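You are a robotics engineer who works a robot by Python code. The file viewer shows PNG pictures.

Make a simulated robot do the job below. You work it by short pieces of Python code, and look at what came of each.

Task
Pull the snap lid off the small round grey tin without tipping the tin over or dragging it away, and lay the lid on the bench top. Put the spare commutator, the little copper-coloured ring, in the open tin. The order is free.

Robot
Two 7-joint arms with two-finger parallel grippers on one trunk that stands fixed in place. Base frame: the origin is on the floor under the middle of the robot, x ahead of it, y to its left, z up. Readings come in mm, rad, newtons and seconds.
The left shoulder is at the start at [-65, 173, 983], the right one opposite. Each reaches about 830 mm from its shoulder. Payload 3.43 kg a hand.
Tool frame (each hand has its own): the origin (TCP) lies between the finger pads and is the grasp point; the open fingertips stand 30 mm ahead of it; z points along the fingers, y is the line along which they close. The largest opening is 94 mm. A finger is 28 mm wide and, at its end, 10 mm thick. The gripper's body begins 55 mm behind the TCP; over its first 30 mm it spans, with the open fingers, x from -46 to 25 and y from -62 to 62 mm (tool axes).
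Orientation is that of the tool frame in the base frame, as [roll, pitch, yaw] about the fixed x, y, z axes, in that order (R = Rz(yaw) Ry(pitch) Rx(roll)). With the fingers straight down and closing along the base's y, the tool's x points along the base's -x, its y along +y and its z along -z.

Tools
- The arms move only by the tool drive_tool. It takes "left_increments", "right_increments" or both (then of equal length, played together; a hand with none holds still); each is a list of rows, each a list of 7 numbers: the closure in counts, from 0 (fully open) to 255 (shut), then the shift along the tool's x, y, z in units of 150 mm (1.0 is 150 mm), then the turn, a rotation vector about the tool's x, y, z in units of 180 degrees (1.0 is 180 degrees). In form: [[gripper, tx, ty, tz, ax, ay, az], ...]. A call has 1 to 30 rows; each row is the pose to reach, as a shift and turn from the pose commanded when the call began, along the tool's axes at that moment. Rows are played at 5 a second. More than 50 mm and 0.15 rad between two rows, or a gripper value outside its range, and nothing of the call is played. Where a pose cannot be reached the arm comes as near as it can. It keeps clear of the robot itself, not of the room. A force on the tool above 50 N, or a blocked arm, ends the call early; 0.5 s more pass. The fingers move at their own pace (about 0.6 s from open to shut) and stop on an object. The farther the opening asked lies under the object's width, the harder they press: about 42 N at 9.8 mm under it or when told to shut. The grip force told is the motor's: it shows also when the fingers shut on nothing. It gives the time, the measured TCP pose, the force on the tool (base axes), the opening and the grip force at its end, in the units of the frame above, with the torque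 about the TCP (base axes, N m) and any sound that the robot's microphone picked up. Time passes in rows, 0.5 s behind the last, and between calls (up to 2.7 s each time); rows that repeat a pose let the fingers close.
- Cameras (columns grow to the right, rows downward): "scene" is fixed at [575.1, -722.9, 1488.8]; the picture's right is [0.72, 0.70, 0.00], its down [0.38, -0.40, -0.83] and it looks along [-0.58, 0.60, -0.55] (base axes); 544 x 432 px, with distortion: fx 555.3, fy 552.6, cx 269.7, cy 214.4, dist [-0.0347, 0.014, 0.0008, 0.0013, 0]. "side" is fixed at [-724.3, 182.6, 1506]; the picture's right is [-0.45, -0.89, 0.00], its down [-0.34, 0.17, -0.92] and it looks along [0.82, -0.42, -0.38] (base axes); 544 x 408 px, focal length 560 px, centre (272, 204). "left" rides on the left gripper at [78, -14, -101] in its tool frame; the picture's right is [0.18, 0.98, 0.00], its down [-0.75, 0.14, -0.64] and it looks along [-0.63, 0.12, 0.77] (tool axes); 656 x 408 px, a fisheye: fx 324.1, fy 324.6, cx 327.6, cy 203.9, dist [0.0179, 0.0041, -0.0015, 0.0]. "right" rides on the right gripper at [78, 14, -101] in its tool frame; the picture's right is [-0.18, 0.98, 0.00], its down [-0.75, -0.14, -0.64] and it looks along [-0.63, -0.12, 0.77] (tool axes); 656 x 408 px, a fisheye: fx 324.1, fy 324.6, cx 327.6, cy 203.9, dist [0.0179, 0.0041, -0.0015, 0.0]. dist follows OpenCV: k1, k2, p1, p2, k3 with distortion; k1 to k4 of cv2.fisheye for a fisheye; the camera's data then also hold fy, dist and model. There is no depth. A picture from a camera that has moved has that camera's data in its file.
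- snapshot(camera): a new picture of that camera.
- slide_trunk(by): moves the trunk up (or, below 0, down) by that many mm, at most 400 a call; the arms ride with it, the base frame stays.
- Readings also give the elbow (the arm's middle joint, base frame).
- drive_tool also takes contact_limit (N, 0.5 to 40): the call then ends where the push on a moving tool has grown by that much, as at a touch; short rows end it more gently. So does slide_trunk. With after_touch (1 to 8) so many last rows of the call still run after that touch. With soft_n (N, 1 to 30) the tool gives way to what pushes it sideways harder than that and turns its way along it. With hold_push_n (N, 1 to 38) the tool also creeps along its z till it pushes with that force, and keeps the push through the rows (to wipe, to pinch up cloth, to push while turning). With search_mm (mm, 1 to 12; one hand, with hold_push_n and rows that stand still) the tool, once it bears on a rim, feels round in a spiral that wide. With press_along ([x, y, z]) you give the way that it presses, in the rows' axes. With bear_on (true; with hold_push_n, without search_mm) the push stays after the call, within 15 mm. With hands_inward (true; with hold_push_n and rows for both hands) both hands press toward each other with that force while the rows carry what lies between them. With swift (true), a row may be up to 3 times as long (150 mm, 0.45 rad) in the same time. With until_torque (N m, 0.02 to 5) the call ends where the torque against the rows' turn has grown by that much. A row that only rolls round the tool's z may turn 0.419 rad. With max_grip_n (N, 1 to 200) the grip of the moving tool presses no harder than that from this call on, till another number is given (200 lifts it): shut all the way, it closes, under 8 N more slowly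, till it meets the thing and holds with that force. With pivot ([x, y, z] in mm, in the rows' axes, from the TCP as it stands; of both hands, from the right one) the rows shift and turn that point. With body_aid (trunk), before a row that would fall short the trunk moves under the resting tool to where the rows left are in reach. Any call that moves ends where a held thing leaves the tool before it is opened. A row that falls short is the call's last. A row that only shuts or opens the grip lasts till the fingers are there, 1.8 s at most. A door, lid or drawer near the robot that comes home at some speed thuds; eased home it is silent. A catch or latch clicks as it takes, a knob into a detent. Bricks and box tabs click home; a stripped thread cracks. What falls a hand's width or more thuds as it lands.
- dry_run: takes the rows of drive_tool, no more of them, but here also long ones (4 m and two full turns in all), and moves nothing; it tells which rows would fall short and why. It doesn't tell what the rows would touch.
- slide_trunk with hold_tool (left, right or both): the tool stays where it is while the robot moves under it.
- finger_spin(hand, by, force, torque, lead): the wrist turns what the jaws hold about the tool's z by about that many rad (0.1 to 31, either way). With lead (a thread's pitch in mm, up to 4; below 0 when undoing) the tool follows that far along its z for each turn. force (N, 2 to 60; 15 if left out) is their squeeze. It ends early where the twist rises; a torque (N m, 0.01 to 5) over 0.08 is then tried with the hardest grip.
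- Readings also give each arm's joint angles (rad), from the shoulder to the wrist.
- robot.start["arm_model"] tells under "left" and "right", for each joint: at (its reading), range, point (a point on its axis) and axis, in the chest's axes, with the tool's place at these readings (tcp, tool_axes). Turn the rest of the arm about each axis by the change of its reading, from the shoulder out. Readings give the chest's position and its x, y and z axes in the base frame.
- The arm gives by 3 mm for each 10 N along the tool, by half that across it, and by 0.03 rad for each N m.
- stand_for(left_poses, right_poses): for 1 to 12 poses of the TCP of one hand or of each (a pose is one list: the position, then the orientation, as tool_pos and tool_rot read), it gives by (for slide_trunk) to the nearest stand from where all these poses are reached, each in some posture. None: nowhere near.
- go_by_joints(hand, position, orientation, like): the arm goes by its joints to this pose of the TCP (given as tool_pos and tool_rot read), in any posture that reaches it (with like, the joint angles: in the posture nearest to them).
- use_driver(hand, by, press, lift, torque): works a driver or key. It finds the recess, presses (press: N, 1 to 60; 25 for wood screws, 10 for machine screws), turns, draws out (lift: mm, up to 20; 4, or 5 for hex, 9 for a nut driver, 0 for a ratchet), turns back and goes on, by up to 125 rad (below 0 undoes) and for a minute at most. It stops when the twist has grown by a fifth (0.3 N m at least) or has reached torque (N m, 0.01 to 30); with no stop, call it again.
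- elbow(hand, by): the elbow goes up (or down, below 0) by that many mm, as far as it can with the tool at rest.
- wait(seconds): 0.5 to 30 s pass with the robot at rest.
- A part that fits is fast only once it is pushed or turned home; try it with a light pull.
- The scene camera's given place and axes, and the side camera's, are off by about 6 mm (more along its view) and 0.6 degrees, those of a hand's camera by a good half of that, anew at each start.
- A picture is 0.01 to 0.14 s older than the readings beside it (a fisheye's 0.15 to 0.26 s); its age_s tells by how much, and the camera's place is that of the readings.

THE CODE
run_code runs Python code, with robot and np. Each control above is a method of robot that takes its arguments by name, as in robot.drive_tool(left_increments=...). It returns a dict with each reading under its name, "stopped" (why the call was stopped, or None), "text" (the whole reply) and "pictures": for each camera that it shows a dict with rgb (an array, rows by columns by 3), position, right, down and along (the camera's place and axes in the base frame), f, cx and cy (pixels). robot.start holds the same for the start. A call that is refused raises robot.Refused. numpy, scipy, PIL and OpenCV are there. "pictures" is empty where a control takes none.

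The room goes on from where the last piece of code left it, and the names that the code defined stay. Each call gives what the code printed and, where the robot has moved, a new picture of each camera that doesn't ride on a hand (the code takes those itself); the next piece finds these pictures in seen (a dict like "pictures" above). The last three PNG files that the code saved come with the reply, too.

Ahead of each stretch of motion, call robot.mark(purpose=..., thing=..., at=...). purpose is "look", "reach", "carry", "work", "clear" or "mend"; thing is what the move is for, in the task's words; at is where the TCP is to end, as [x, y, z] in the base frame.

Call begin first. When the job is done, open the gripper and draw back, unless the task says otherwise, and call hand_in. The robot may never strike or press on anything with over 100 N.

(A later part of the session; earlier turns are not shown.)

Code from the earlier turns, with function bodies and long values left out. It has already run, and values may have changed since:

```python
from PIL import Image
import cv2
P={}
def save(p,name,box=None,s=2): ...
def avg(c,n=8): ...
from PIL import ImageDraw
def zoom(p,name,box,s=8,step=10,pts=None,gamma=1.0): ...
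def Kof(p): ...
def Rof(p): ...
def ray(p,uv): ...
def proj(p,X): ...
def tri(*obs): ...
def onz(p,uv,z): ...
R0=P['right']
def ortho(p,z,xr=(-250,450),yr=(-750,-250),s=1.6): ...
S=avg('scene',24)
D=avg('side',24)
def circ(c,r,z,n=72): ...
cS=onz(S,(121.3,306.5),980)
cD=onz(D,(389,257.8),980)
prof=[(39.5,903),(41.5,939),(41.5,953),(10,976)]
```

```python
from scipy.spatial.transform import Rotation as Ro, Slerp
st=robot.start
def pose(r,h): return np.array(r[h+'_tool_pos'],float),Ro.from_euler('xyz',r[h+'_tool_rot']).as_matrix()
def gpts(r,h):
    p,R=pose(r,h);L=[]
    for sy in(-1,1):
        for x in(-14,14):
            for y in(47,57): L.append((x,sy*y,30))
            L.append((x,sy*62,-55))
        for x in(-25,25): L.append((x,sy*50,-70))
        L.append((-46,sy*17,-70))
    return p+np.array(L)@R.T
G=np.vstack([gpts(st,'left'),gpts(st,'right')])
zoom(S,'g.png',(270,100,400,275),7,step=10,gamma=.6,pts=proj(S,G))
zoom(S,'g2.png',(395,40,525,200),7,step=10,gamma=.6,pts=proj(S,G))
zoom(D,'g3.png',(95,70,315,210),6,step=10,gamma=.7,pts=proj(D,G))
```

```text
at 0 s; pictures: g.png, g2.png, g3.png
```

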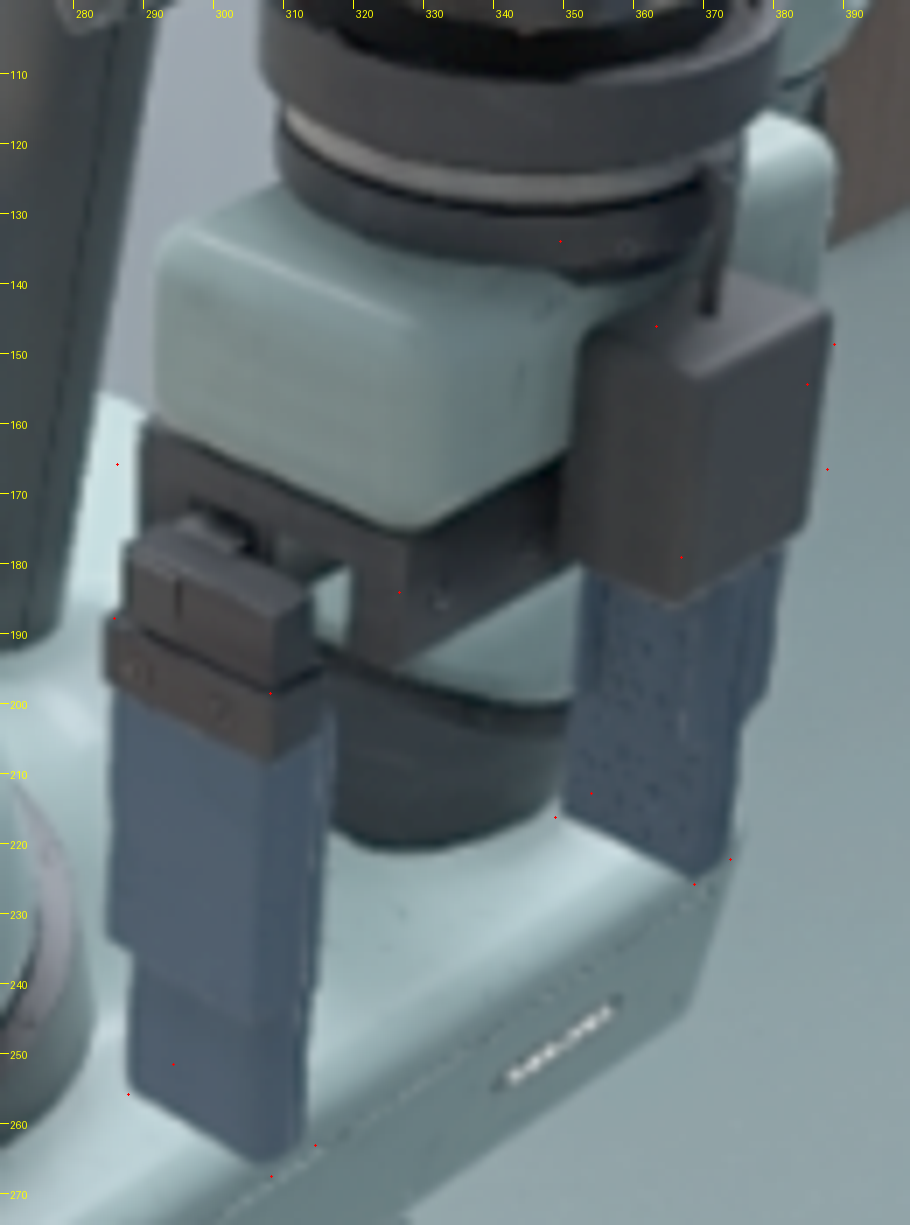

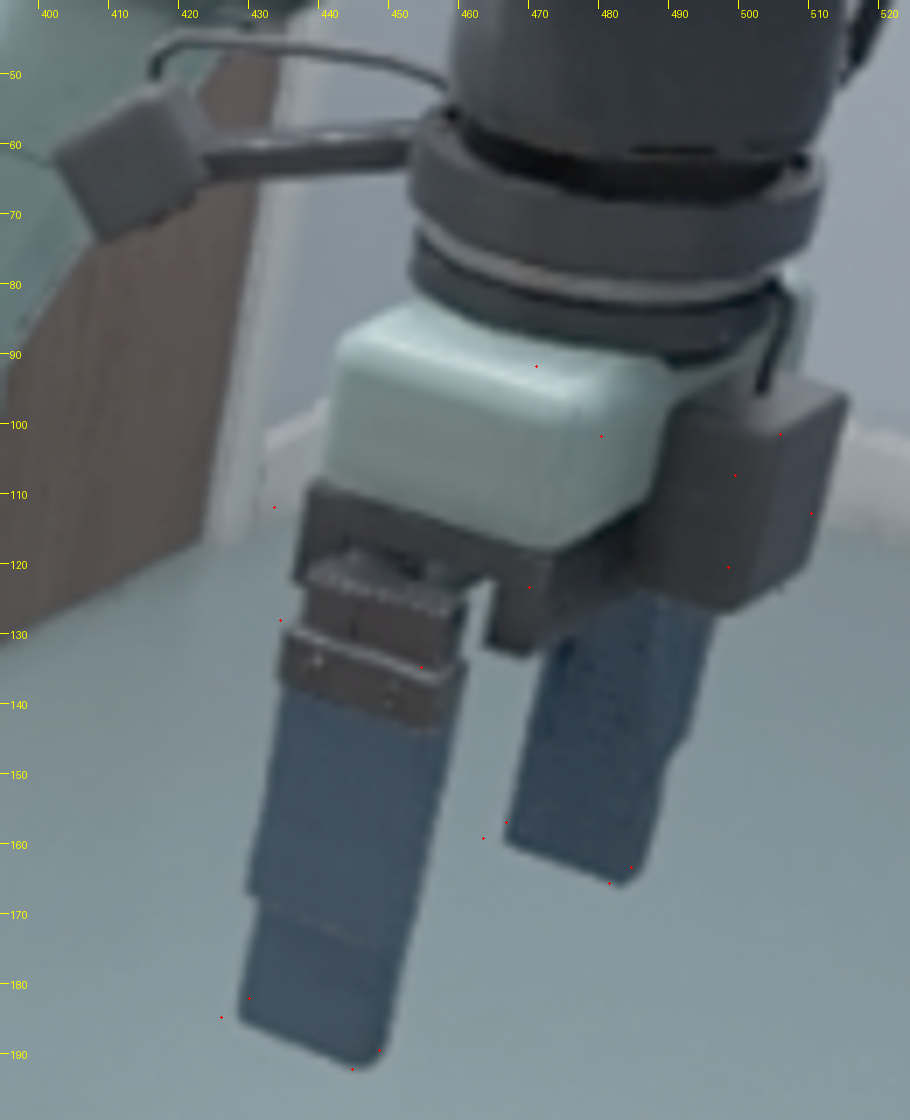

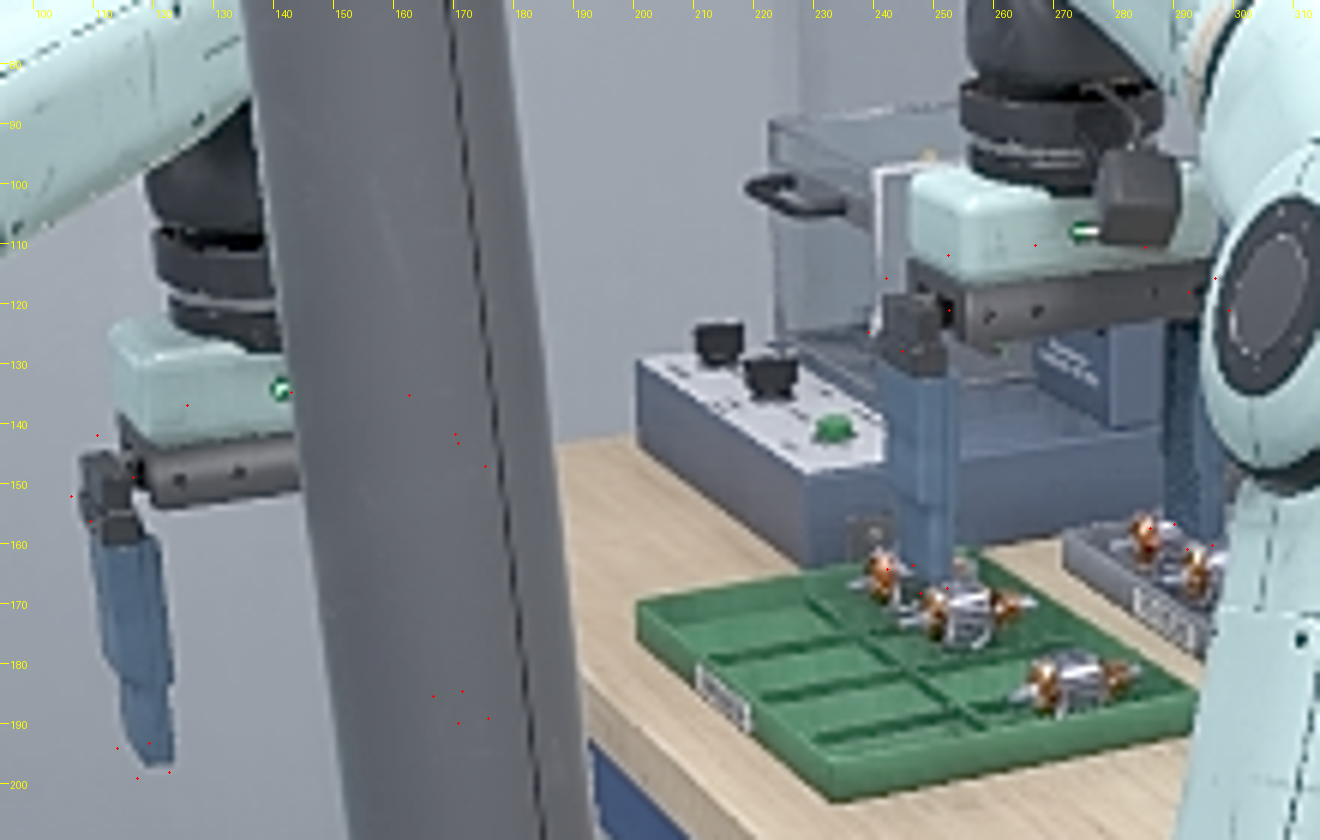

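```python
from scipy.optimize import least_squares
AM=st['arm_model']
def fk(h,q,r=st):
    m=AM[h];R=np.eye(3);t=np.zeros(3);pts=[]
    for i in range(7):
        p=np.array(m['point'][i]);a=np.array(m['axis'][i]);a=a/np.linalg.norm(a)
        pts.append(R@p+t)
        Ri=Ro.from_rotvec(a*(q[i]-m['at'][i])).as_matrix()
        t=R@(p-Ri@p)+t;R=R@Ri
    C=np.array(r['chest axes']).T;c=np.array(r['chest position'])
    return C@(R@np.array(m['tcp'])+t)+c, C@R@np.array(m['tool_axes']).T, np.array(pts)@C.T+c
for h in['left','right']:
    p,R,pts=fk(h,st[h+'_joint angles']);print(p.round(1),R.round(2),pts.round())
def ik(h,p,R,q0,r=st,w=3):
    rg=np.array(AM[h]['range'])
    def f(q):
        a,B,_=fk(h,q,r);return np.r_[a-p,300*Ro.from_matrix(B@R.T).as_rotvec(),w*(q-q0)]
    s=least_squares(f,np.clip(q0,rg[:,0]+.02,rg[:,1]-.02),bounds=(rg[:,0]+.01,rg[:,1]-.01));return s.x,np.linalg.norm(s.fun[:6])
def Rdown(yaw): return Ro.from_euler('z',yaw,degrees=True).as_matrix()@np.diag([-1.,1,-1])
def Rside(az,th):
    a,t=np.radians([az,th]);z=-np.array([np.cos(a)*np.cos(t),np.sin(a)*np.cos(t),np.sin(t)]);x=np.array([-np.cos(a)*np.sin(t),-np.sin(a)*np.sin(t),np.cos(t)])
    return np.c_[x,np.cross(z,x),z]
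def track(h,wps,r=st):
    q=np.array(r[h+'_joint angles']);p0,R0_=pose(r,h)
    for p,R in wps:
        sl=Slerp([0,1],Ro.from_matrix([R0_,R]))
        for s in np.linspace(0,1,8)[1:]: q,e=ik(h,p0+(np.array(p)-p0)*s,sl(s).as_matrix(),q,r)
        pts=fk(h,q,r)[2];print(h,np.round(p),q.round(2),round(e,1),'elbow',pts[3].round(),'wrist',pts[5].round());p0,R0_=np.array(p,float),R
tin=np.array([52,-470.])
for az in[45,55]:
    d=np.array([np.cos(np.radians(az)),np.sin(np.radians(az))])
    track('left',[(np.r_[tin+110*d,975],Rside(az,21)),(np.r_[tin+30*d,930],Rside(az,21))])
for yaw in[-30,0,30]:
    track('right',[([52,-470,1060],Rdown(yaw)),([52,-470,997],Rdown(yaw)),([160,-540,945],Rdown(yaw)),([75,-360,1000],Rdown(yaw)),([75,-360,935],Rdown(yaw))])
```

```text
[ 291.9  -57.1 1141.5] [[-1.  0. -0.]
 [ 0.  1. -0.]
 [ 0. -0. -1.]] [[ -88.  119.  837.]
 [ -65.  173.  984.]
 [ -24.  175. 1072.]
 [  89.  150. 1268.]
 [ 158.   92. 1316.]
 [ 292.  -57. 1347.]
 [ 292.  -57. 1277.]]
[ 282.1 -324.1 1163.6] [[-1.  0. -0.]
 [ 0.  1. -0.]
 [ 0. -0. -1.]] [[ -88. -119.  837.]
 [ -65. -173.  984.]
 [ -56. -206. 1074.]
 [  -2. -283. 1282.]
 [  84. -304. 1332.]
 [ 282. -324. 1368.]
 [ 282. -324. 1299.]]
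left [ 130. -392.  975.] [-0.77  1.07  0.33  1.24  0.71  0.96  1.32] 0.0 elbow [ 170.   12. 1140.] wrist [ 265. -257. 1049.]
left [  73. -449.  930.] [-0.88  1.24  0.35  1.15  0.73  0.84  1.3 ] 0.0 elbow [ 150.  -38. 1105.] wrist [ 209. -313. 1004.]
left [ 115. -380.  975.] [-0.72  0.95  0.39  1.54  0.86  0.67  1.22] 0.0 elbow [ 170.   46. 1169.] wrist [ 225. -223. 1049.]
left [  69. -445.  930.] [-0.84  1.16  0.41  1.39  0.88  0.56  1.2 ] 0.0 elbow [ 157.  -16. 1126.] wrist [ 179. -289. 1003.]
right [  52 -470 1060] [ 0.26 -0.54 -0.48  1.87 -0.4   1.4  -0.23] 0.0 elbow [-156. -256. 1284.] wrist [  52. -470. 1265.]
right [  52 -470  997] [ 0.25 -0.5  -0.57  2.04 -0.42  1.18 -0.23] 0.0 elbow [-148. -263. 1284.] wrist [  52. -470. 1202.]
right [ 160 -540  945] [ 0.17  0.01 -0.79  1.71 -0.06  1.05 -0.44] 0.0 elbow [   6. -312. 1268.] wrist [ 160. -540. 1150.]
right [  75 -360 1000] [ 0.27 -0.66 -0.22  2.29 -0.39  1.21  0.12] 0.0 elbow [-186. -232. 1279.] wrist [  75. -360. 1205.]
right [  75 -360  935] [ 0.28 -0.57 -0.32  2.44 -0.45  0.96  0.13] 0.0 elbow [-161. -245. 1285.] wrist [  75. -360. 1140.]
right [  52 -470 1060] [ 0.14 -0.57 -0.53  1.87 -0.46  1.43 -0.68] 0.0 elbow [-170. -269. 1275.] wrist [  52. -470. 1265.]
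right [  52 -470  997] [ 0.12 -0.55 -0.63  2.04 -0.49  1.22 -0.67] 0.0 elbow [-165. -276. 1275.] wrist [  52. -470. 1202.]
right [ 160 -540  945] [ 0.    0.02 -0.97  1.71 -0.06  1.05 -0.97] 0.0 elbow [   7. -311. 1269.] wrist [ 160. -540. 1150.]
right [  75 -360 1000] [ 0.17 -0.68 -0.27  2.29 -0.44  1.24 -0.34] 0.0 elbow [-195. -249. 1271.] wrist [  75. -360. 1205.]
right [  75 -360  935] [ 0.17 -0.59 -0.38  2.44 -0.51  0.99 -0.32] 0.0 elbow [-171. -259. 1278.] wrist [  75. -360. 1140.]
right [  52 -470 1060] [ 0.01 -0.62 -0.56  1.87 -0.53  1.47 -1.13] 0.0 elbow [-184. -285. 1264.] wrist [  52. -470. 1265.]
right [  52 -470  997] [-0.   -0.6  -0.68  2.04 -0.57  1.27 -1.11] 0.0 elbow [-181. -292. 1262.] wrist [  52. -470. 1202.]
right [ 160 -540  945] [-0.21  0.03 -1.18  1.71 -0.04  1.04 -1.51] 0.1 elbow [   9. -310. 1269.] wrist [ 160. -540. 1150.]
right [  75 -360 1000] [ 0.06 -0.69 -0.31  2.29 -0.49  1.27 -0.79] 0.0 elbow [-203. -265. 1262.] wrist [  75. -360. 1205.]
right [  75 -360  935] [ 0.07 -0.61 -0.43  2.44 -0.57  1.02 -0.77] 0.0 elbow [-182. -274. 1269.] wrist [  75. -360. 1140.]
at 0 s; pictures: none, as the robot has not moved
```

```python
cmd={h:pose(st,h) for h in['left','right']};grip={'left':0,'right':0};last=st
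def cnt(w): return float(np.clip(255*(1-w/94),0,255))
def ease(s): s=np.clip(s,0,1); return s*s*(3-2*s)
def path(h,p=None,R=None,n=10,g=None,via=(),t0=0,t1=1,g0=0,g1=1):
    p0,R0_=cmd[h];p=p0 if p is None else np.array(p,float);R=R0_ if R is None else R
    C=np.array([p0,*via,p],float);u=np.linspace(0,1,200)
    from scipy.special import comb
    k=len(C)-1;B=sum(np.outer(comb(k,i)*u**i*(1-u)**(k-i),C[i]) for i in range(k+1))
    L=np.r_[0,np.cumsum(np.linalg.norm(np.diff(B,axis=0),axis=1)+1e-9)];L/=L[-1]
    sl=Slerp([0,1],Ro.from_matrix([R0_,R]));out=[];g=grip[h] if g is None else g
    for i in range(1,n+1):
        s=float(ease((i/n-t0)/(t1-t0)))
        out.append((grip[h]+(g-grip[h])*float(np.clip((i/n-g0)/(g1-g0),0,1)),np.array([np.interp(s,L,B[:,j]) for j in range(3)]),sl(s).as_matrix()))
    return out
def rows(h,pl):
    p0,R0_=cmd[h]
    return [[round(g)]+list(map(float,R0_.T@(p-p0)/150))+list(map(float,Ro.from_matrix(R0_.T@R).as_rotvec()/np.pi)) for g,p,R in pl]
def show(r):
    print('t',r['t'],'stopped',r['stopped'])
    for h in['left','right']:
        print(h,*[f"{k}={r.get(h+'_'+k)}" for k in['tool_pos','tool_rot','ft_force','wrist_torque','opening','gripper_force','joint angles','elbow']])
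    print(r.get('chest position'),[ (k,v) for k,v in r.items() if k not in st])
def go(dry=False,left=None,right=None,**kw):
    global last
    pl={h:v for h,v in[('left',left),('right',right)] if v}
    a={h+'_increments':rows(h,v) for h,v in pl.items()}
    if dry: r=robot.dry_run(**a);print(r['text']);return r
    r=robot.drive_tool(**a,**kw);last=r
    for h,v in pl.items():
        grip[h]=v[-1][0];cmd[h]=pose(r,h) if r['stopped'] else (v[-1][1],v[-1][2])
    show(r);return r
AZ=50;dv=np.array([np.cos(np.radians(AZ)),np.sin(np.radians(AZ))]);RL=Rside(AZ,21)
pL=np.r_[tin+95*dv,958];pR=np.array([52,-470,1050.])
PL=path('left',pL,RL,18,via=[pL-RL[:,2]*120+[0,0,15]]);PR=path('right',pR,Rdown(0),18,g=cnt(50),via=[pR+[30,20,80]],t1=.85)
go(True,PL,PR);
```

```text
every row is in reach
at 0 s; pictures: scene, side
```

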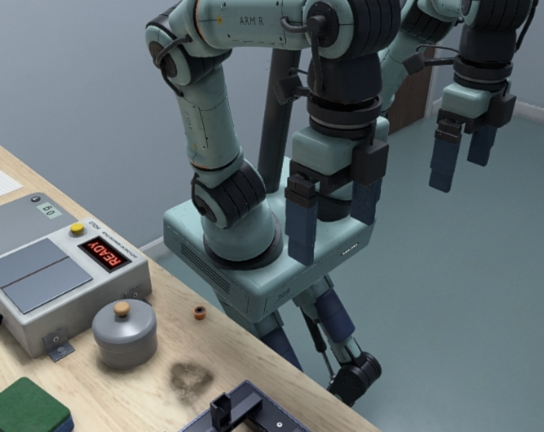

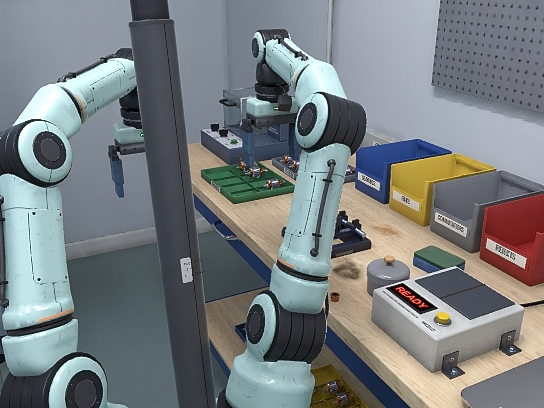

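```python
robot.mark(purpose='reach',thing='small round grey tin (left hand) and its snap lid (right hand)',at=[float(v) for v in pL])
go(False,PL,PR)
L1=avg('left',6);R1=avg('right',6);S1=avg('scene',8);D1=avg('side',8);r1=last
zoom(L1,'l.png',(0,0,656,408),2,step=50);zoom(R1,'r.png',(0,0,656,408),2,step=50)
```

```text
t 4.3 stopped None
left tool_pos=[113.9, -395.8, 958.4] tool_rot=[-3.135, -1.198, -2.278] ft_force=[-0.3, 0.0, 0.0] wrist_torque=[-0.02, -0.02, -0.02] opening=93.9 gripper_force=0.0 joint angles=[-0.749, 1.052, 0.379, 1.388, 0.757, 0.777, 1.269] elbow=[171.7, 21.3, 1143.2]
right tool_pos=[51.4, -470.1, 1049.4] tool_rot=[3.139, 0.002, -3.139] ft_force=[1.0, 0.2, -0.5] wrist_torque=[0.01, 0.0, 0.0] opening=48.8 gripper_force=0.0 joint angles=[0.154, -0.567, -0.536, 1.899, -0.452, 1.395, -0.696] elbow=[-167.7, -265.8, 1275.3]
[-94.1, 0.0, 988.5] [("left joints allow a turn about the tool's z of", [5.411, -1.92]), ("right joints allow a turn about the tool's z of", [4.712, -2.967])]
at 4 s; pictures: scene, side, l.png, r.png
```

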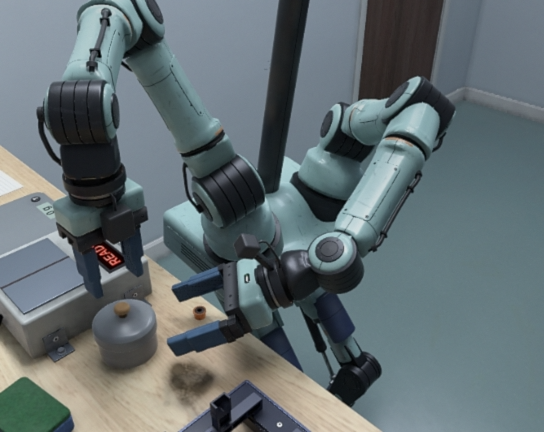

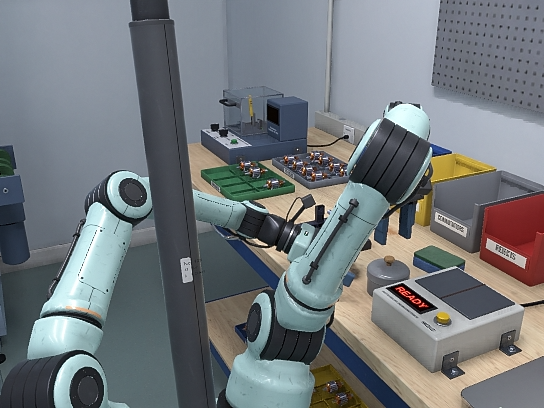

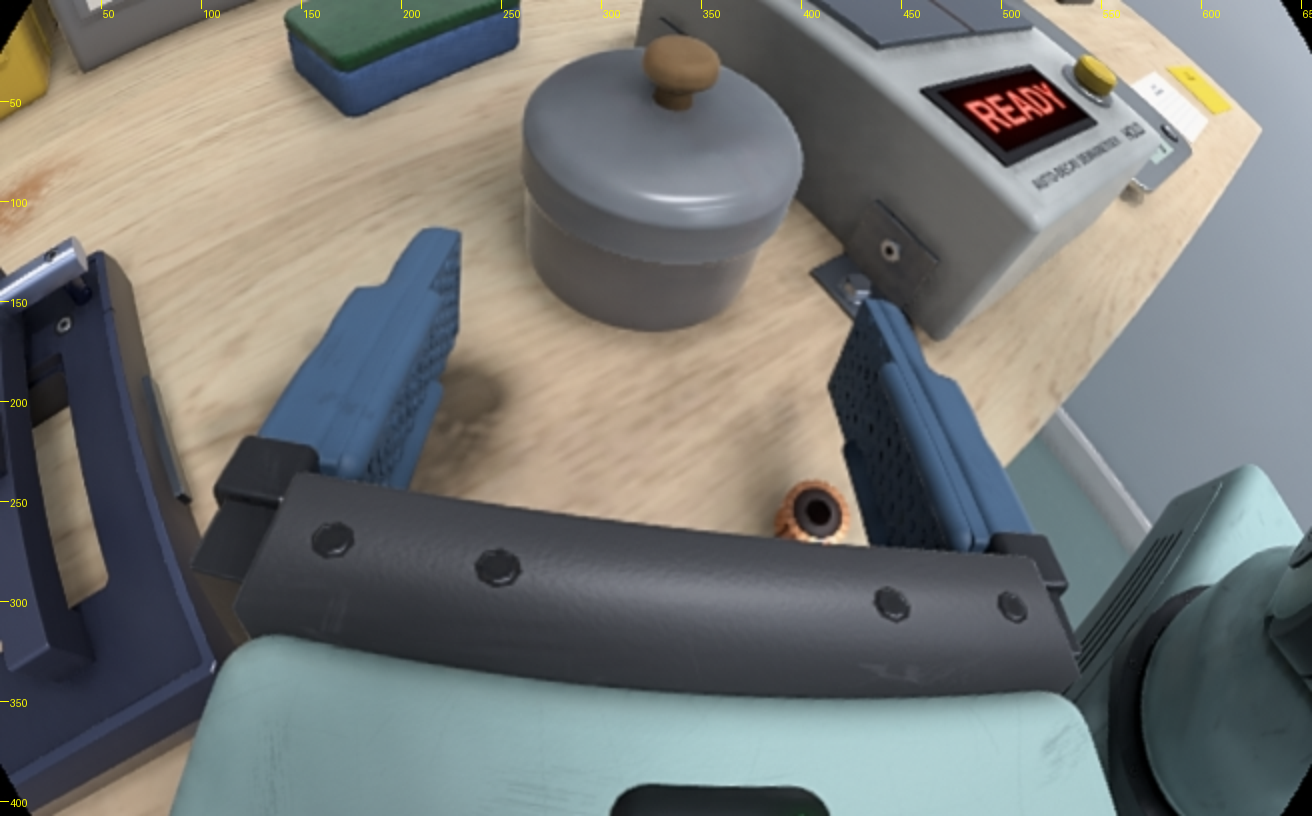

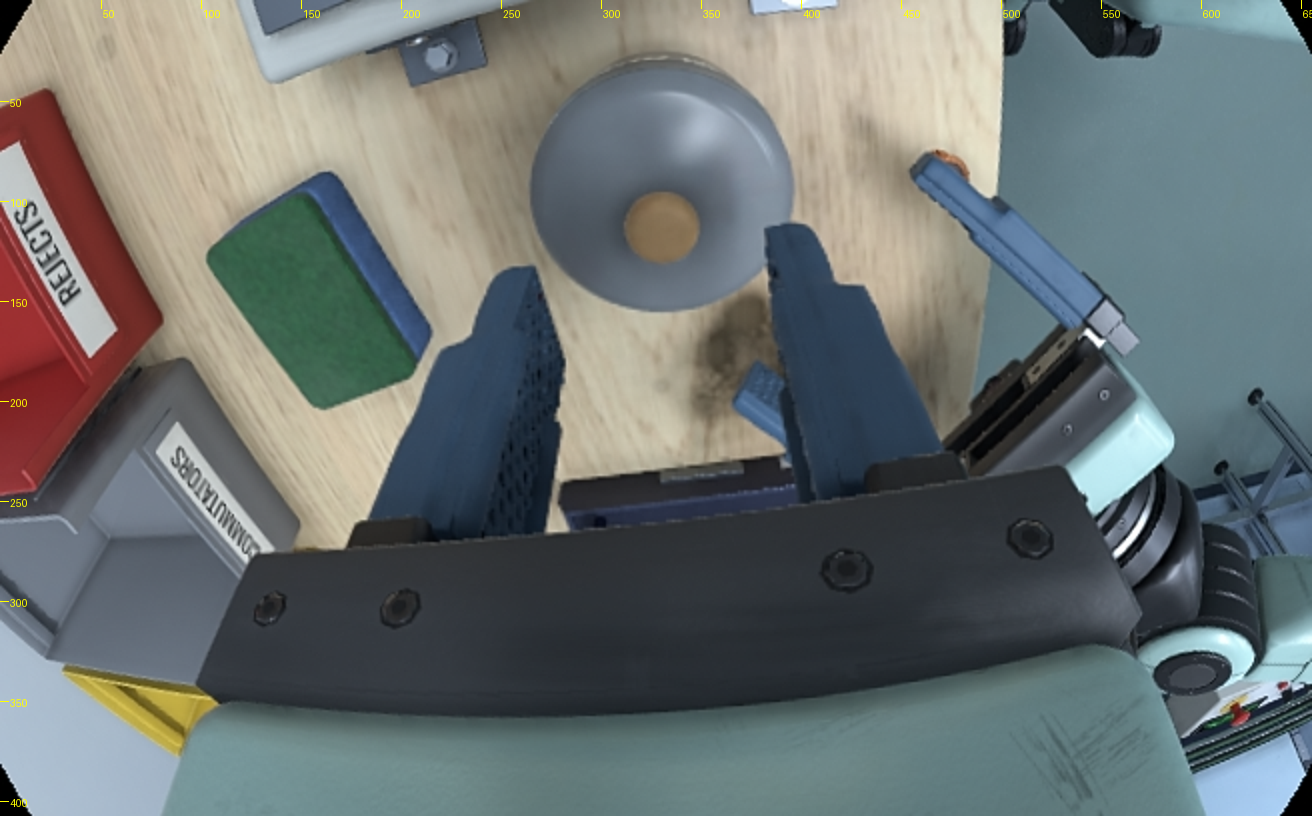

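```python
kn=[(L1,(340.3,31.7)),(R1,(330.5,113.3)),(S,(121.3,307.8)),(D,(388.9,258.5))]
print(tri(*kn),tri(*kn[:2]))
print(tri((L1,(409,256)),(S,(199,309.6)),(D,(334.4,293.7))))
def fpts(r,h):
    p,R=pose(r,h);o=r[h+'_opening']/2
    return p+np.array([(x,sy*y,30) for sy in(-1,1) for x in(-14,14) for y in(o,o+10)])@R.T
c=tri(*kn[:2])[0]
prof=[(39.5,903),(42,938),(10.5,c[2])]
W=np.vstack([circ(c,r,z) for r,z in prof]+[fpts(r1,'left'),fpts(r1,'right')])
zoom(L1,'l.png',(190,0,470,280),4,step=20,pts=proj(L1,W),gamma=.8);zoom(R1,'r.png',(220,10,500,230),4,step=20,pts=proj(R1,W),gamma=.8)
zoom(S1,'s.png',(75,250,235,380),7,pts=proj(S1,W),gamma=.7)
```

```text
(array([  52.5, -469.7,  975.7]), [3.7, 1.1, 1.5, 3.6]) (array([  53.8, -469. ,  972.2]), [0.2, 0.2])
(array([  75.4, -359.6,  914.7]), [2.4, 0.6, 2.4])
at 4 s; pictures: l.png, r.png, s.png
```

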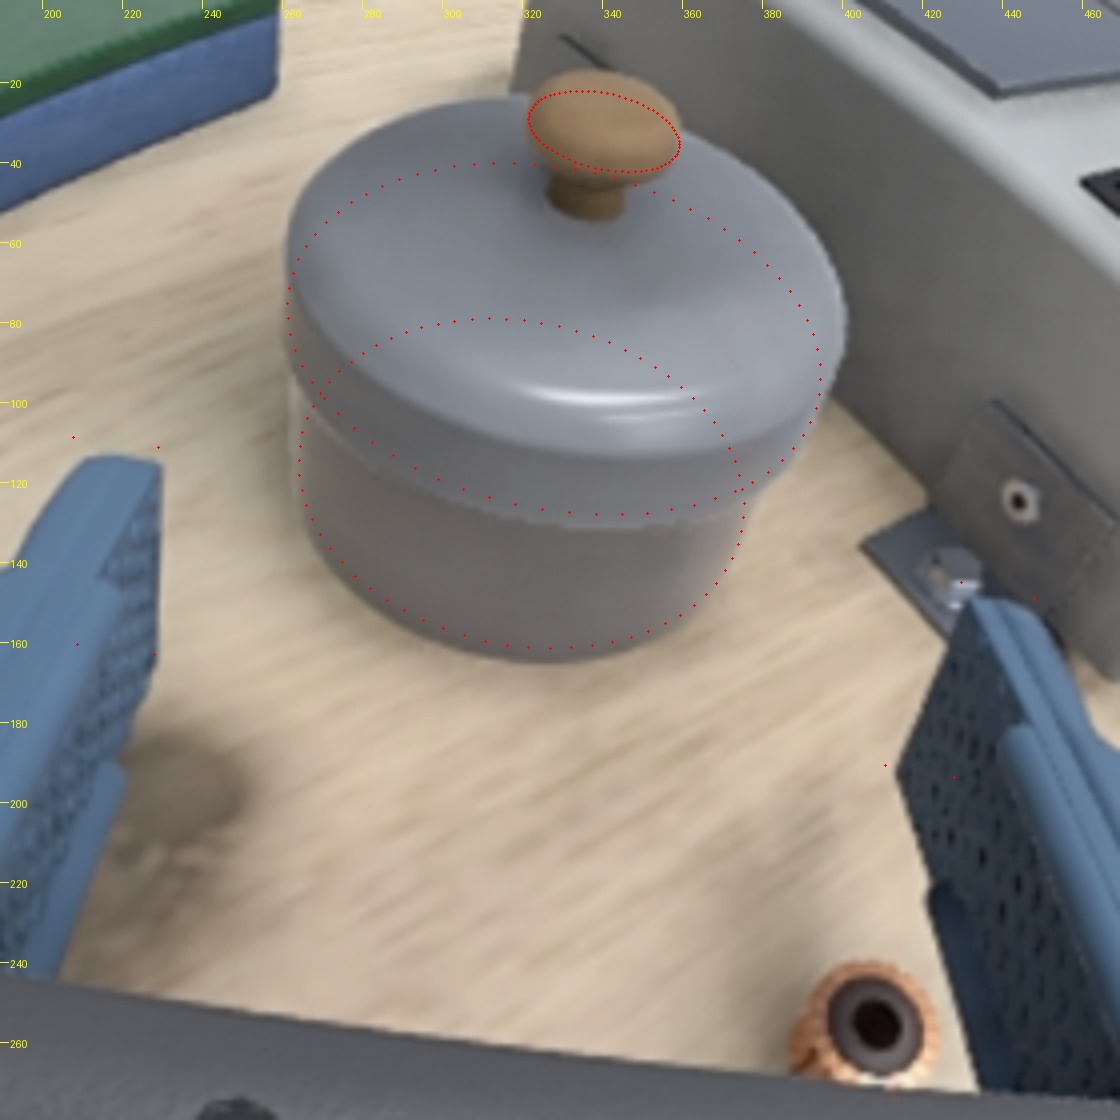

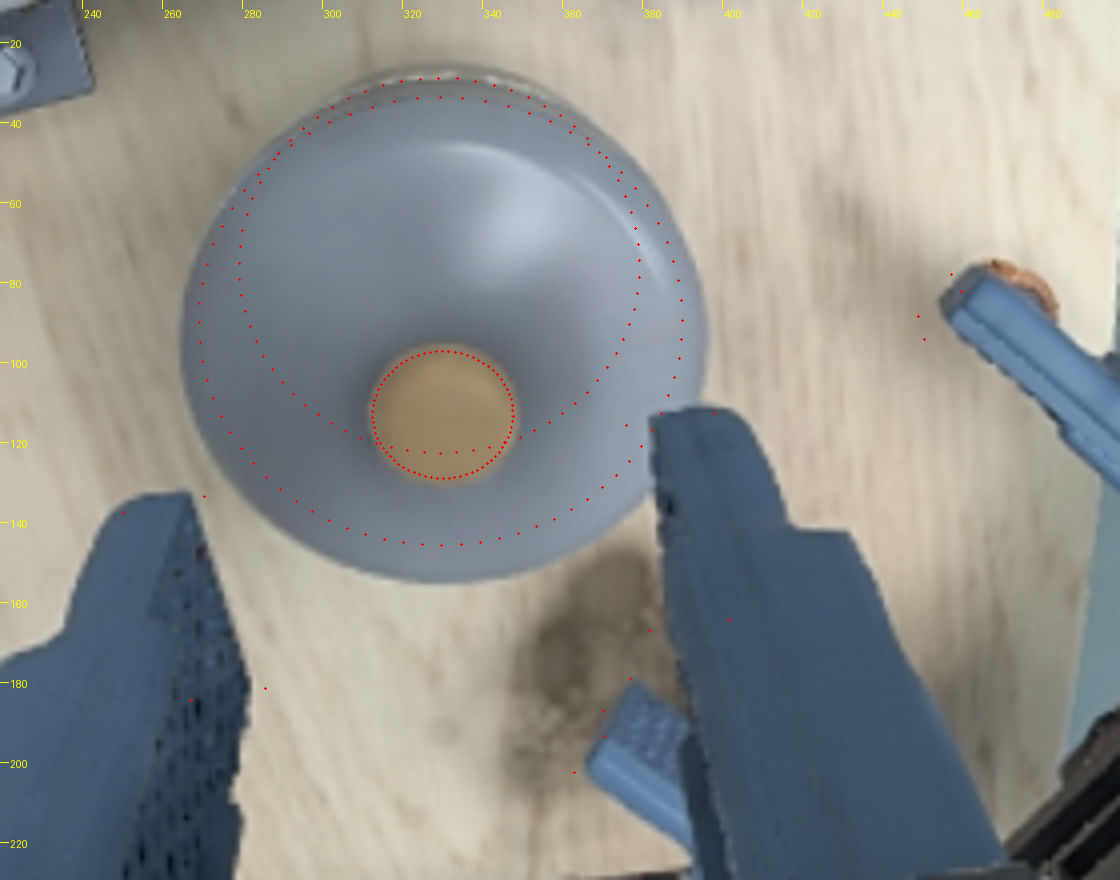

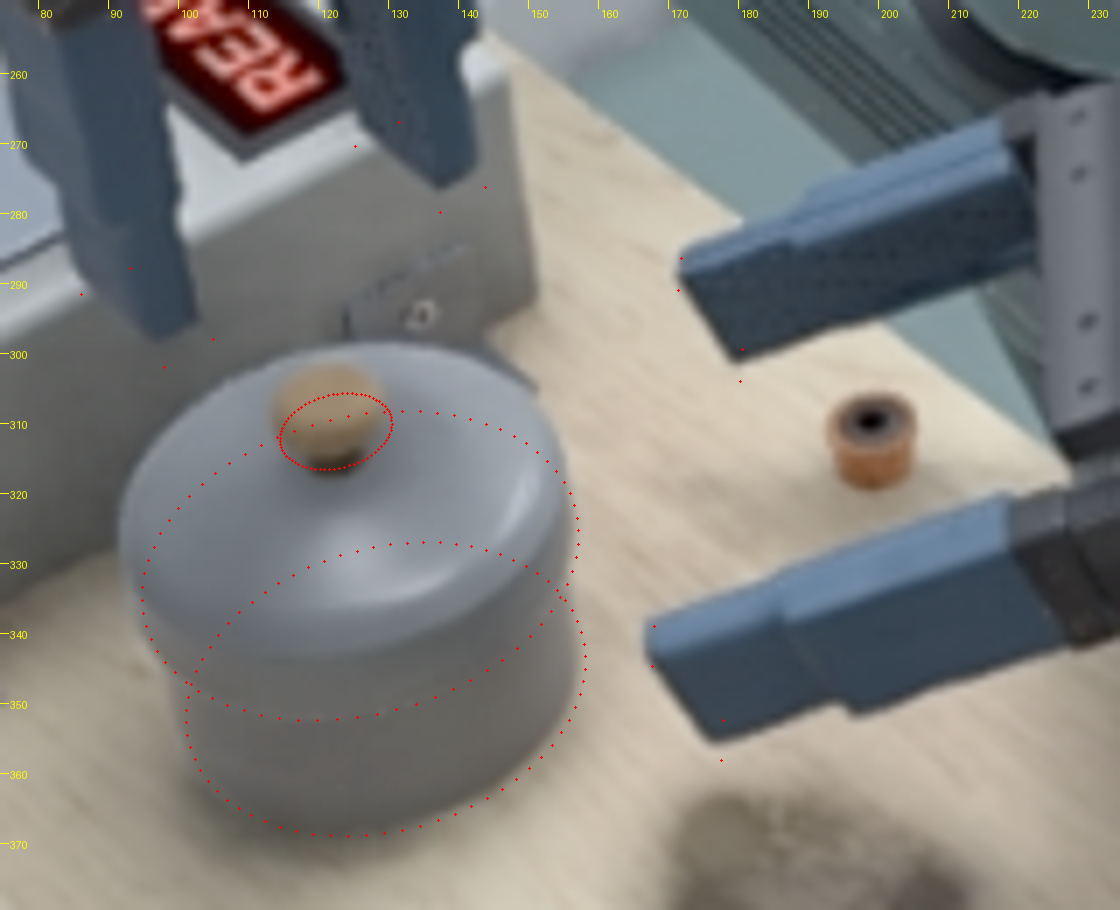

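```python
zoom(L1,'l.png',(390,0,600,180),6,step=10,gamma=.8)
zoom(R1,'r.png',(95,0,305,215),5,step=10,gamma=.8)
zoom(S,'s.png',(0,215,165,410),6,gamma=.7)
```

```text
at 4 s; pictures: l.png, r.png, s.png
```

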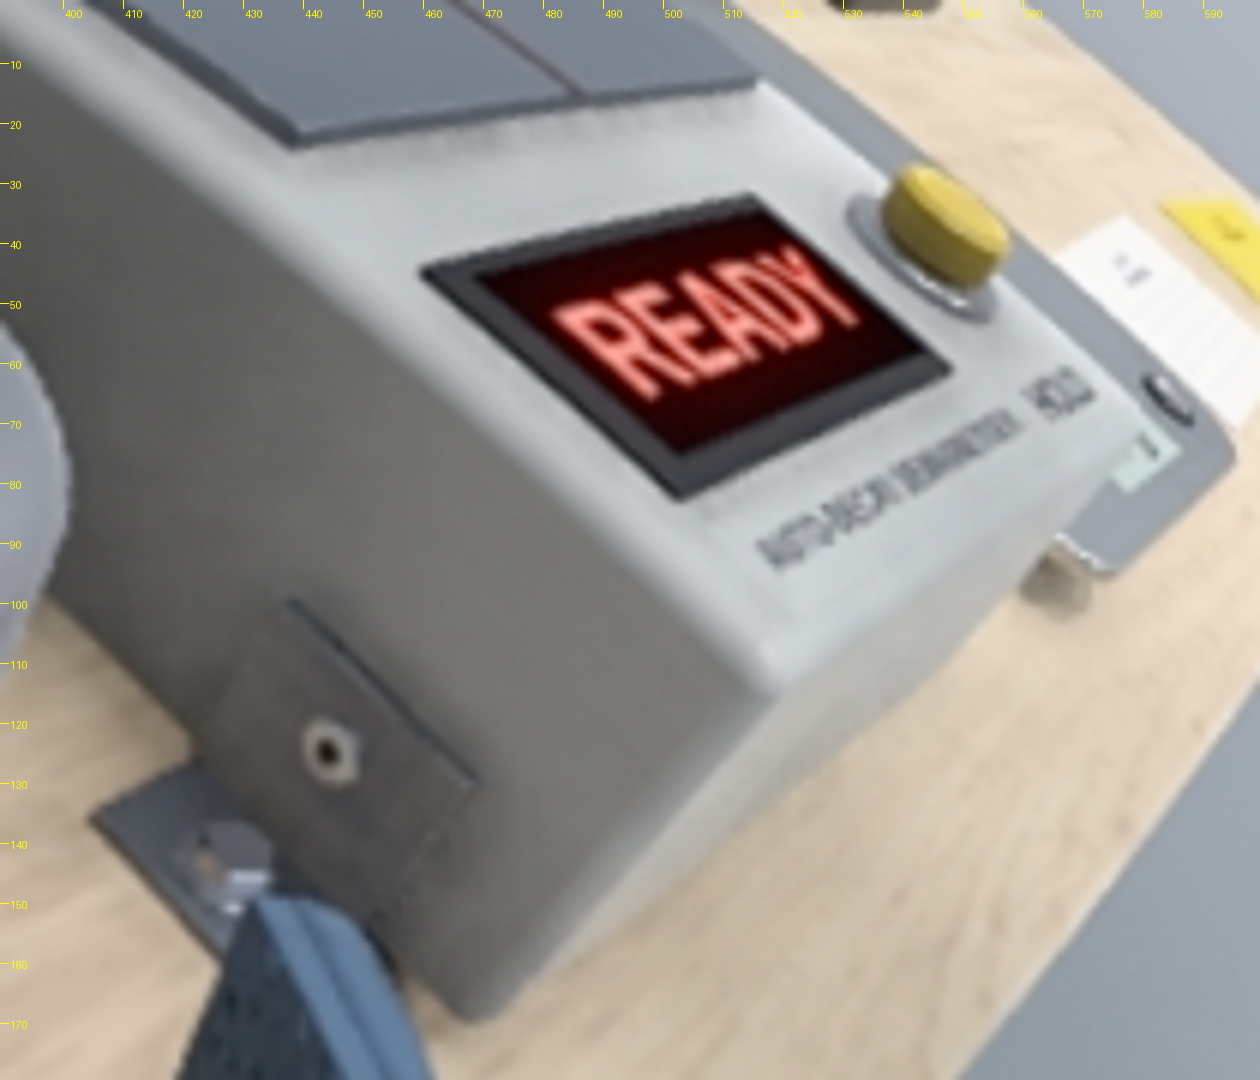

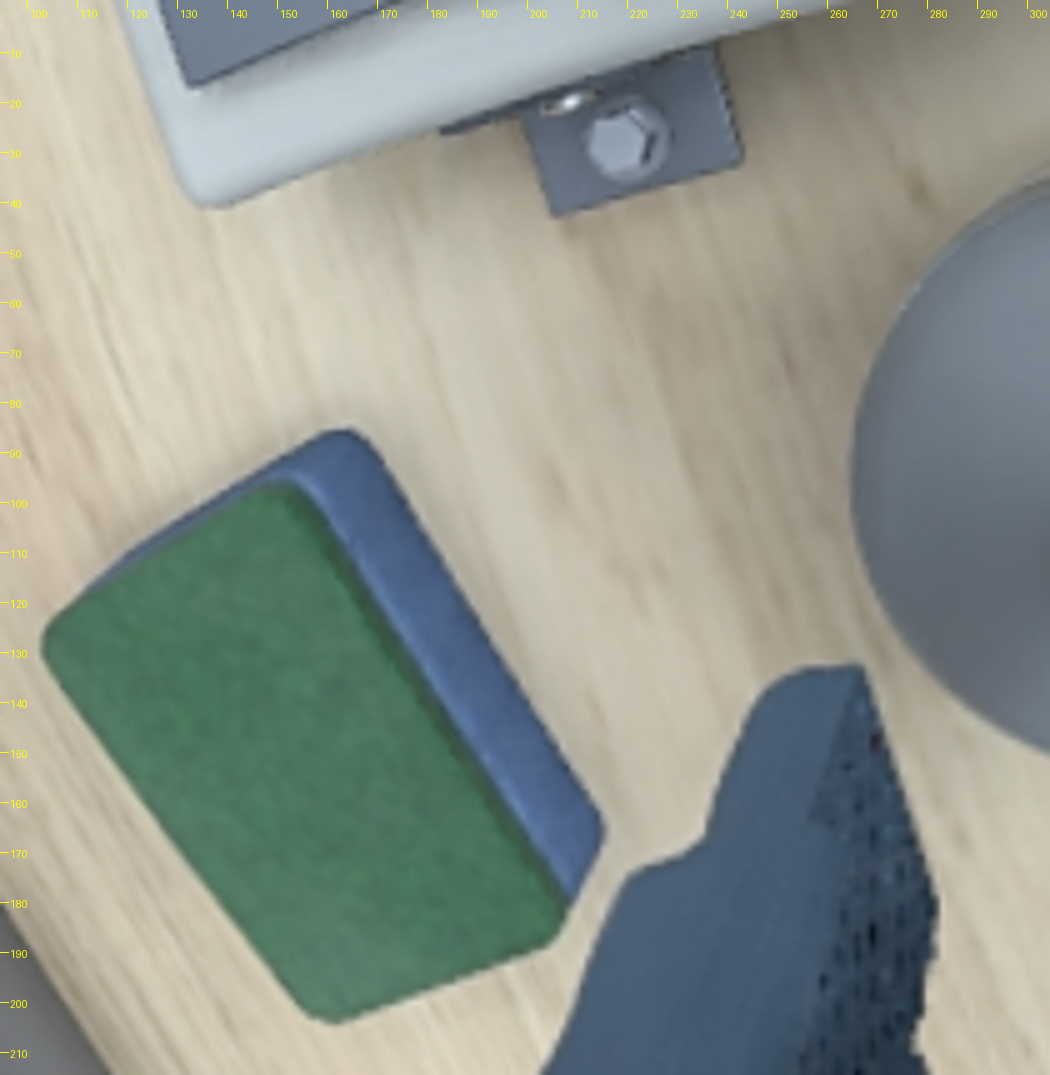

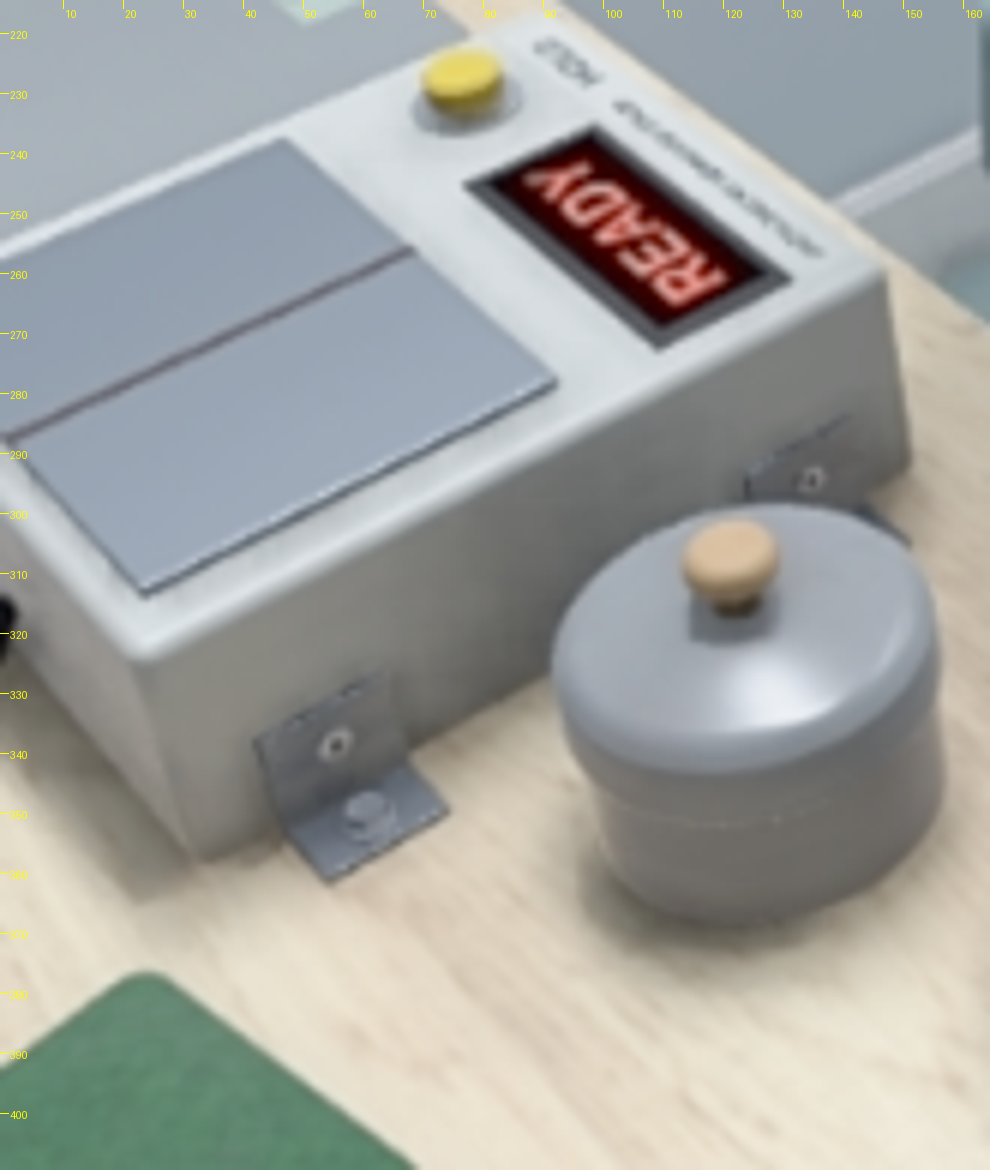

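```python
def Z(x0,y0,s): return lambda X,Y:(x0+X/s-.5,y0+Y/s-.5)
la=Z(190,0,4);ra=Z(220,10,4);sa=Z(75,250,7);lb=Z(390,0,6);rb=Z(95,0,5);sb=Z(0,215,6);db=Z(315,225,9);sg=Z(270,100,7);sg2=Z(395,40,7);sc=Z(80,285,11)
cams={'L':L1,'R':R1,'S':S,'D':D}
LM={'knob':{'L':(340.3,31.5),'R':(330.5,113.3),'S':(121.3,307.8),'D':(388.9,258.5)},
'ring':{'L':la(876,1024),'S':(199,309.6),'D':(334.4,293.7)},
'd1':{'L':lb(418,271),'S':sb(659,351),'D':db(790,521)},
'd2':{'L':lb(681,501),'S':sb(793,279),'D':db(636,569)},
'd3':{'L':lb(954,370),'S':sb(594,123),'D':db(950,803)},
'd4':{'L':lb(752,191),'S':sb(461,184),'D':db(1109,750)},
'btn':{'L':lb(955,208),'S':sb(463,71),'D':db(1148,812)},
'p1':{'L':lb(298,133),'S':sb(557,378),'D':db(899,497)},
'p2':{'R':rb(189,86),'S':sb(143,590)},
'sc1':{'L':lb(328,751),'S':sb(812,480)},
'b1':{'R':rb(553,217),'S':sb(329,880)},
'b2':{'R':rb(743,161),'S':sb(448,809)},
'bolt':{'R':rb(618,143),'S':sb(368,806)},
'sc2':{'R':rb(571,103),'S':sb(336,744)}}
# finger corners: cam, reading, hand, sx, sy, uv
FC=[('L',r1,'left',1,-1,la(162,463)),('L',r1,'left',-1,-1,la(157,660)),('L',r1,'left',1,1,la(972,598)),('L',r1,'left',-1,1,la(896,772)),
('R',r1,'right',1,-1,ra(190,492)),('R',r1,'right',-1,-1,ra(250,685)),('R',r1,'right',1,1,ra(649,416)),('R',r1,'left',-1,-1,ra(632,682)),
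('S',r1,'left',-1,1,sa(735,365)),('S',r1,'left',1,1,sa(677,277)),('S',st,'right',1,1,sg(560,811))]
CI=[('L',0,[la(*p) for p in[(305,520),(340,575),(400,622),(470,651),(550,662),(620,654),(690,620),(730,575)]]),
('L',1,[la(*p) for p in[(310,405),(360,455),(430,497),(520,523),(600,530),(680,522),(750,497),(795,455)]]),
('R',0,[ra(*p) for p in[(440,64),(380,74),(500,73)]]),
('S',1,[sc(*p) for p in[(380,738),(445,743),(545,732),(190,630)]]),
('S',0,[sc(*p) for p in[(300,865),(400,910),(480,917),(700,858),(800,768)]])]
def corr(p,x):
    q=dict(p);Rm=Rof(p);q['position']=p['position']+Rm.T@x[:3];q['right'],q['down'],q['along']=Ro.from_rotvec(np.radians(x[3:])).as_matrix()@Rm;return q
names=list(LM);X0=np.array([tri(*[(cams[c],uv) for c,uv in LM[n].items()])[0] for n in names])
def unpack(x): return {c:corr(cams[c],x[6*i:6*i+6]) for i,c in enumerate('LRSD')},x[24:27],x[27:31],x[31:].reshape(-1,3)
def res(x):
    C,fg,tn,X=unpack(x);out=[]
    for i,c in enumerate('LRSD'): out+=list(x[6*i:6*i+6]/(np.array([2,2,3,.25,.25,.25])*(1 if i<2 else 1.8)))
    out+=list((fg-[13.5,.5,29.5])/.7)
    for n,Xn in zip(names,X):
        for c,uv in LM[n].items(): out+=list((proj(C[c],Xn)[0]-uv)/(.6 if c in'LR' else .4))
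    for c,r,h,sx,sy,uv in FC:
        p,R=pose(r,h);out+=list((proj(C[c],p+R@[sx*fg[0],sy*(r[h+'_opening']/2+fg[1]),fg[2]])[0]-uv)/(1. if c.lower()==h[0] else 1.5))
    for c,k,uvs in CI:
        for uv in uvs:
            o,d=ray(C[c],uv);Y=o+d*(tn[2*k+1]-o[2])/d[2];out.append((np.linalg.norm(Y[:2]-X[0,:2])-tn[2*k])/(.4 if c in'LR' else .8))
    return np.array(out)
s=least_squares(res,np.r_[np.zeros(24),13.5,.5,29.5,39.5,900,42,935,X0.ravel()]);sd=np.sqrt(np.diag(np.linalg.inv(s.jac.T@s.jac)))
C,fg,tn,X=unpack(s.x);print(np.sqrt(np.mean(s.fun**2)),np.abs(s.fun).max());print(s.x[:24].reshape(4,6).round(2));print('finger',fg.round(1),'tin',tn.round(1),sd[27:34].round(1))
for n,x in zip(names,X):print(n,x.round(1))
CX={c:s.x[6*i:6*i+6] for i,c in enumerate(['left','right','scene','side'])}
c=X[0];W=np.vstack([circ(c,r,z) for r,z in[(tn[0],tn[1]),(tn[2],tn[3]),(11,c[2]),(5.5,c[2]-13),(tn[2],tn[3]+15)]])
zoom(L1,'l.png',(240,0,420,180),6,step=20,pts=proj(C['L'],W),gamma=.8)
```

```text
0.4267783161297311 1.6919980841901783
[[-0.81 -0.13 -2.09 -0.14  0.05 -0.24]
 [-0.26  0.36  5.08 -0.01 -0.01  0.11]
 [ 1.14 -1.04 -0.48  0.16  0.06  0.57]
 [-0.68 -0.17  2.04  0.16  0.17  0.1 ]]
finger [13.5  1.1 29.3] tin [ 40.1 902.   42.3 936.1] [0.3 0.8 0.4 0.7 0.4 0.4 0.5]
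knob [  54.8 -469.5  974.3]
ring [  76.2 -358.6  912.1]
d1 [ -25.3 -438.9  970.3]
d2 [ -26.  -399.6  969.9]
d3 [-120.3 -399.8  970.3]
d4 [-120.1 -439.   970.7]
btn [-150.9 -419.   981.1]
p1 [ -30.7 -463.   972.4]
p2 [ -31.7 -566.8  972.5]
sc1 [  -9.7 -412.6  921.6]
b1 [   6.  -557.9  901.1]
b2 [   5.7 -526.8  900.5]
bolt [  -2.7 -542.2  906.8]
sc2 [ -11.5 -542.3  920.8]
at 4 s; pictures: l.png
```

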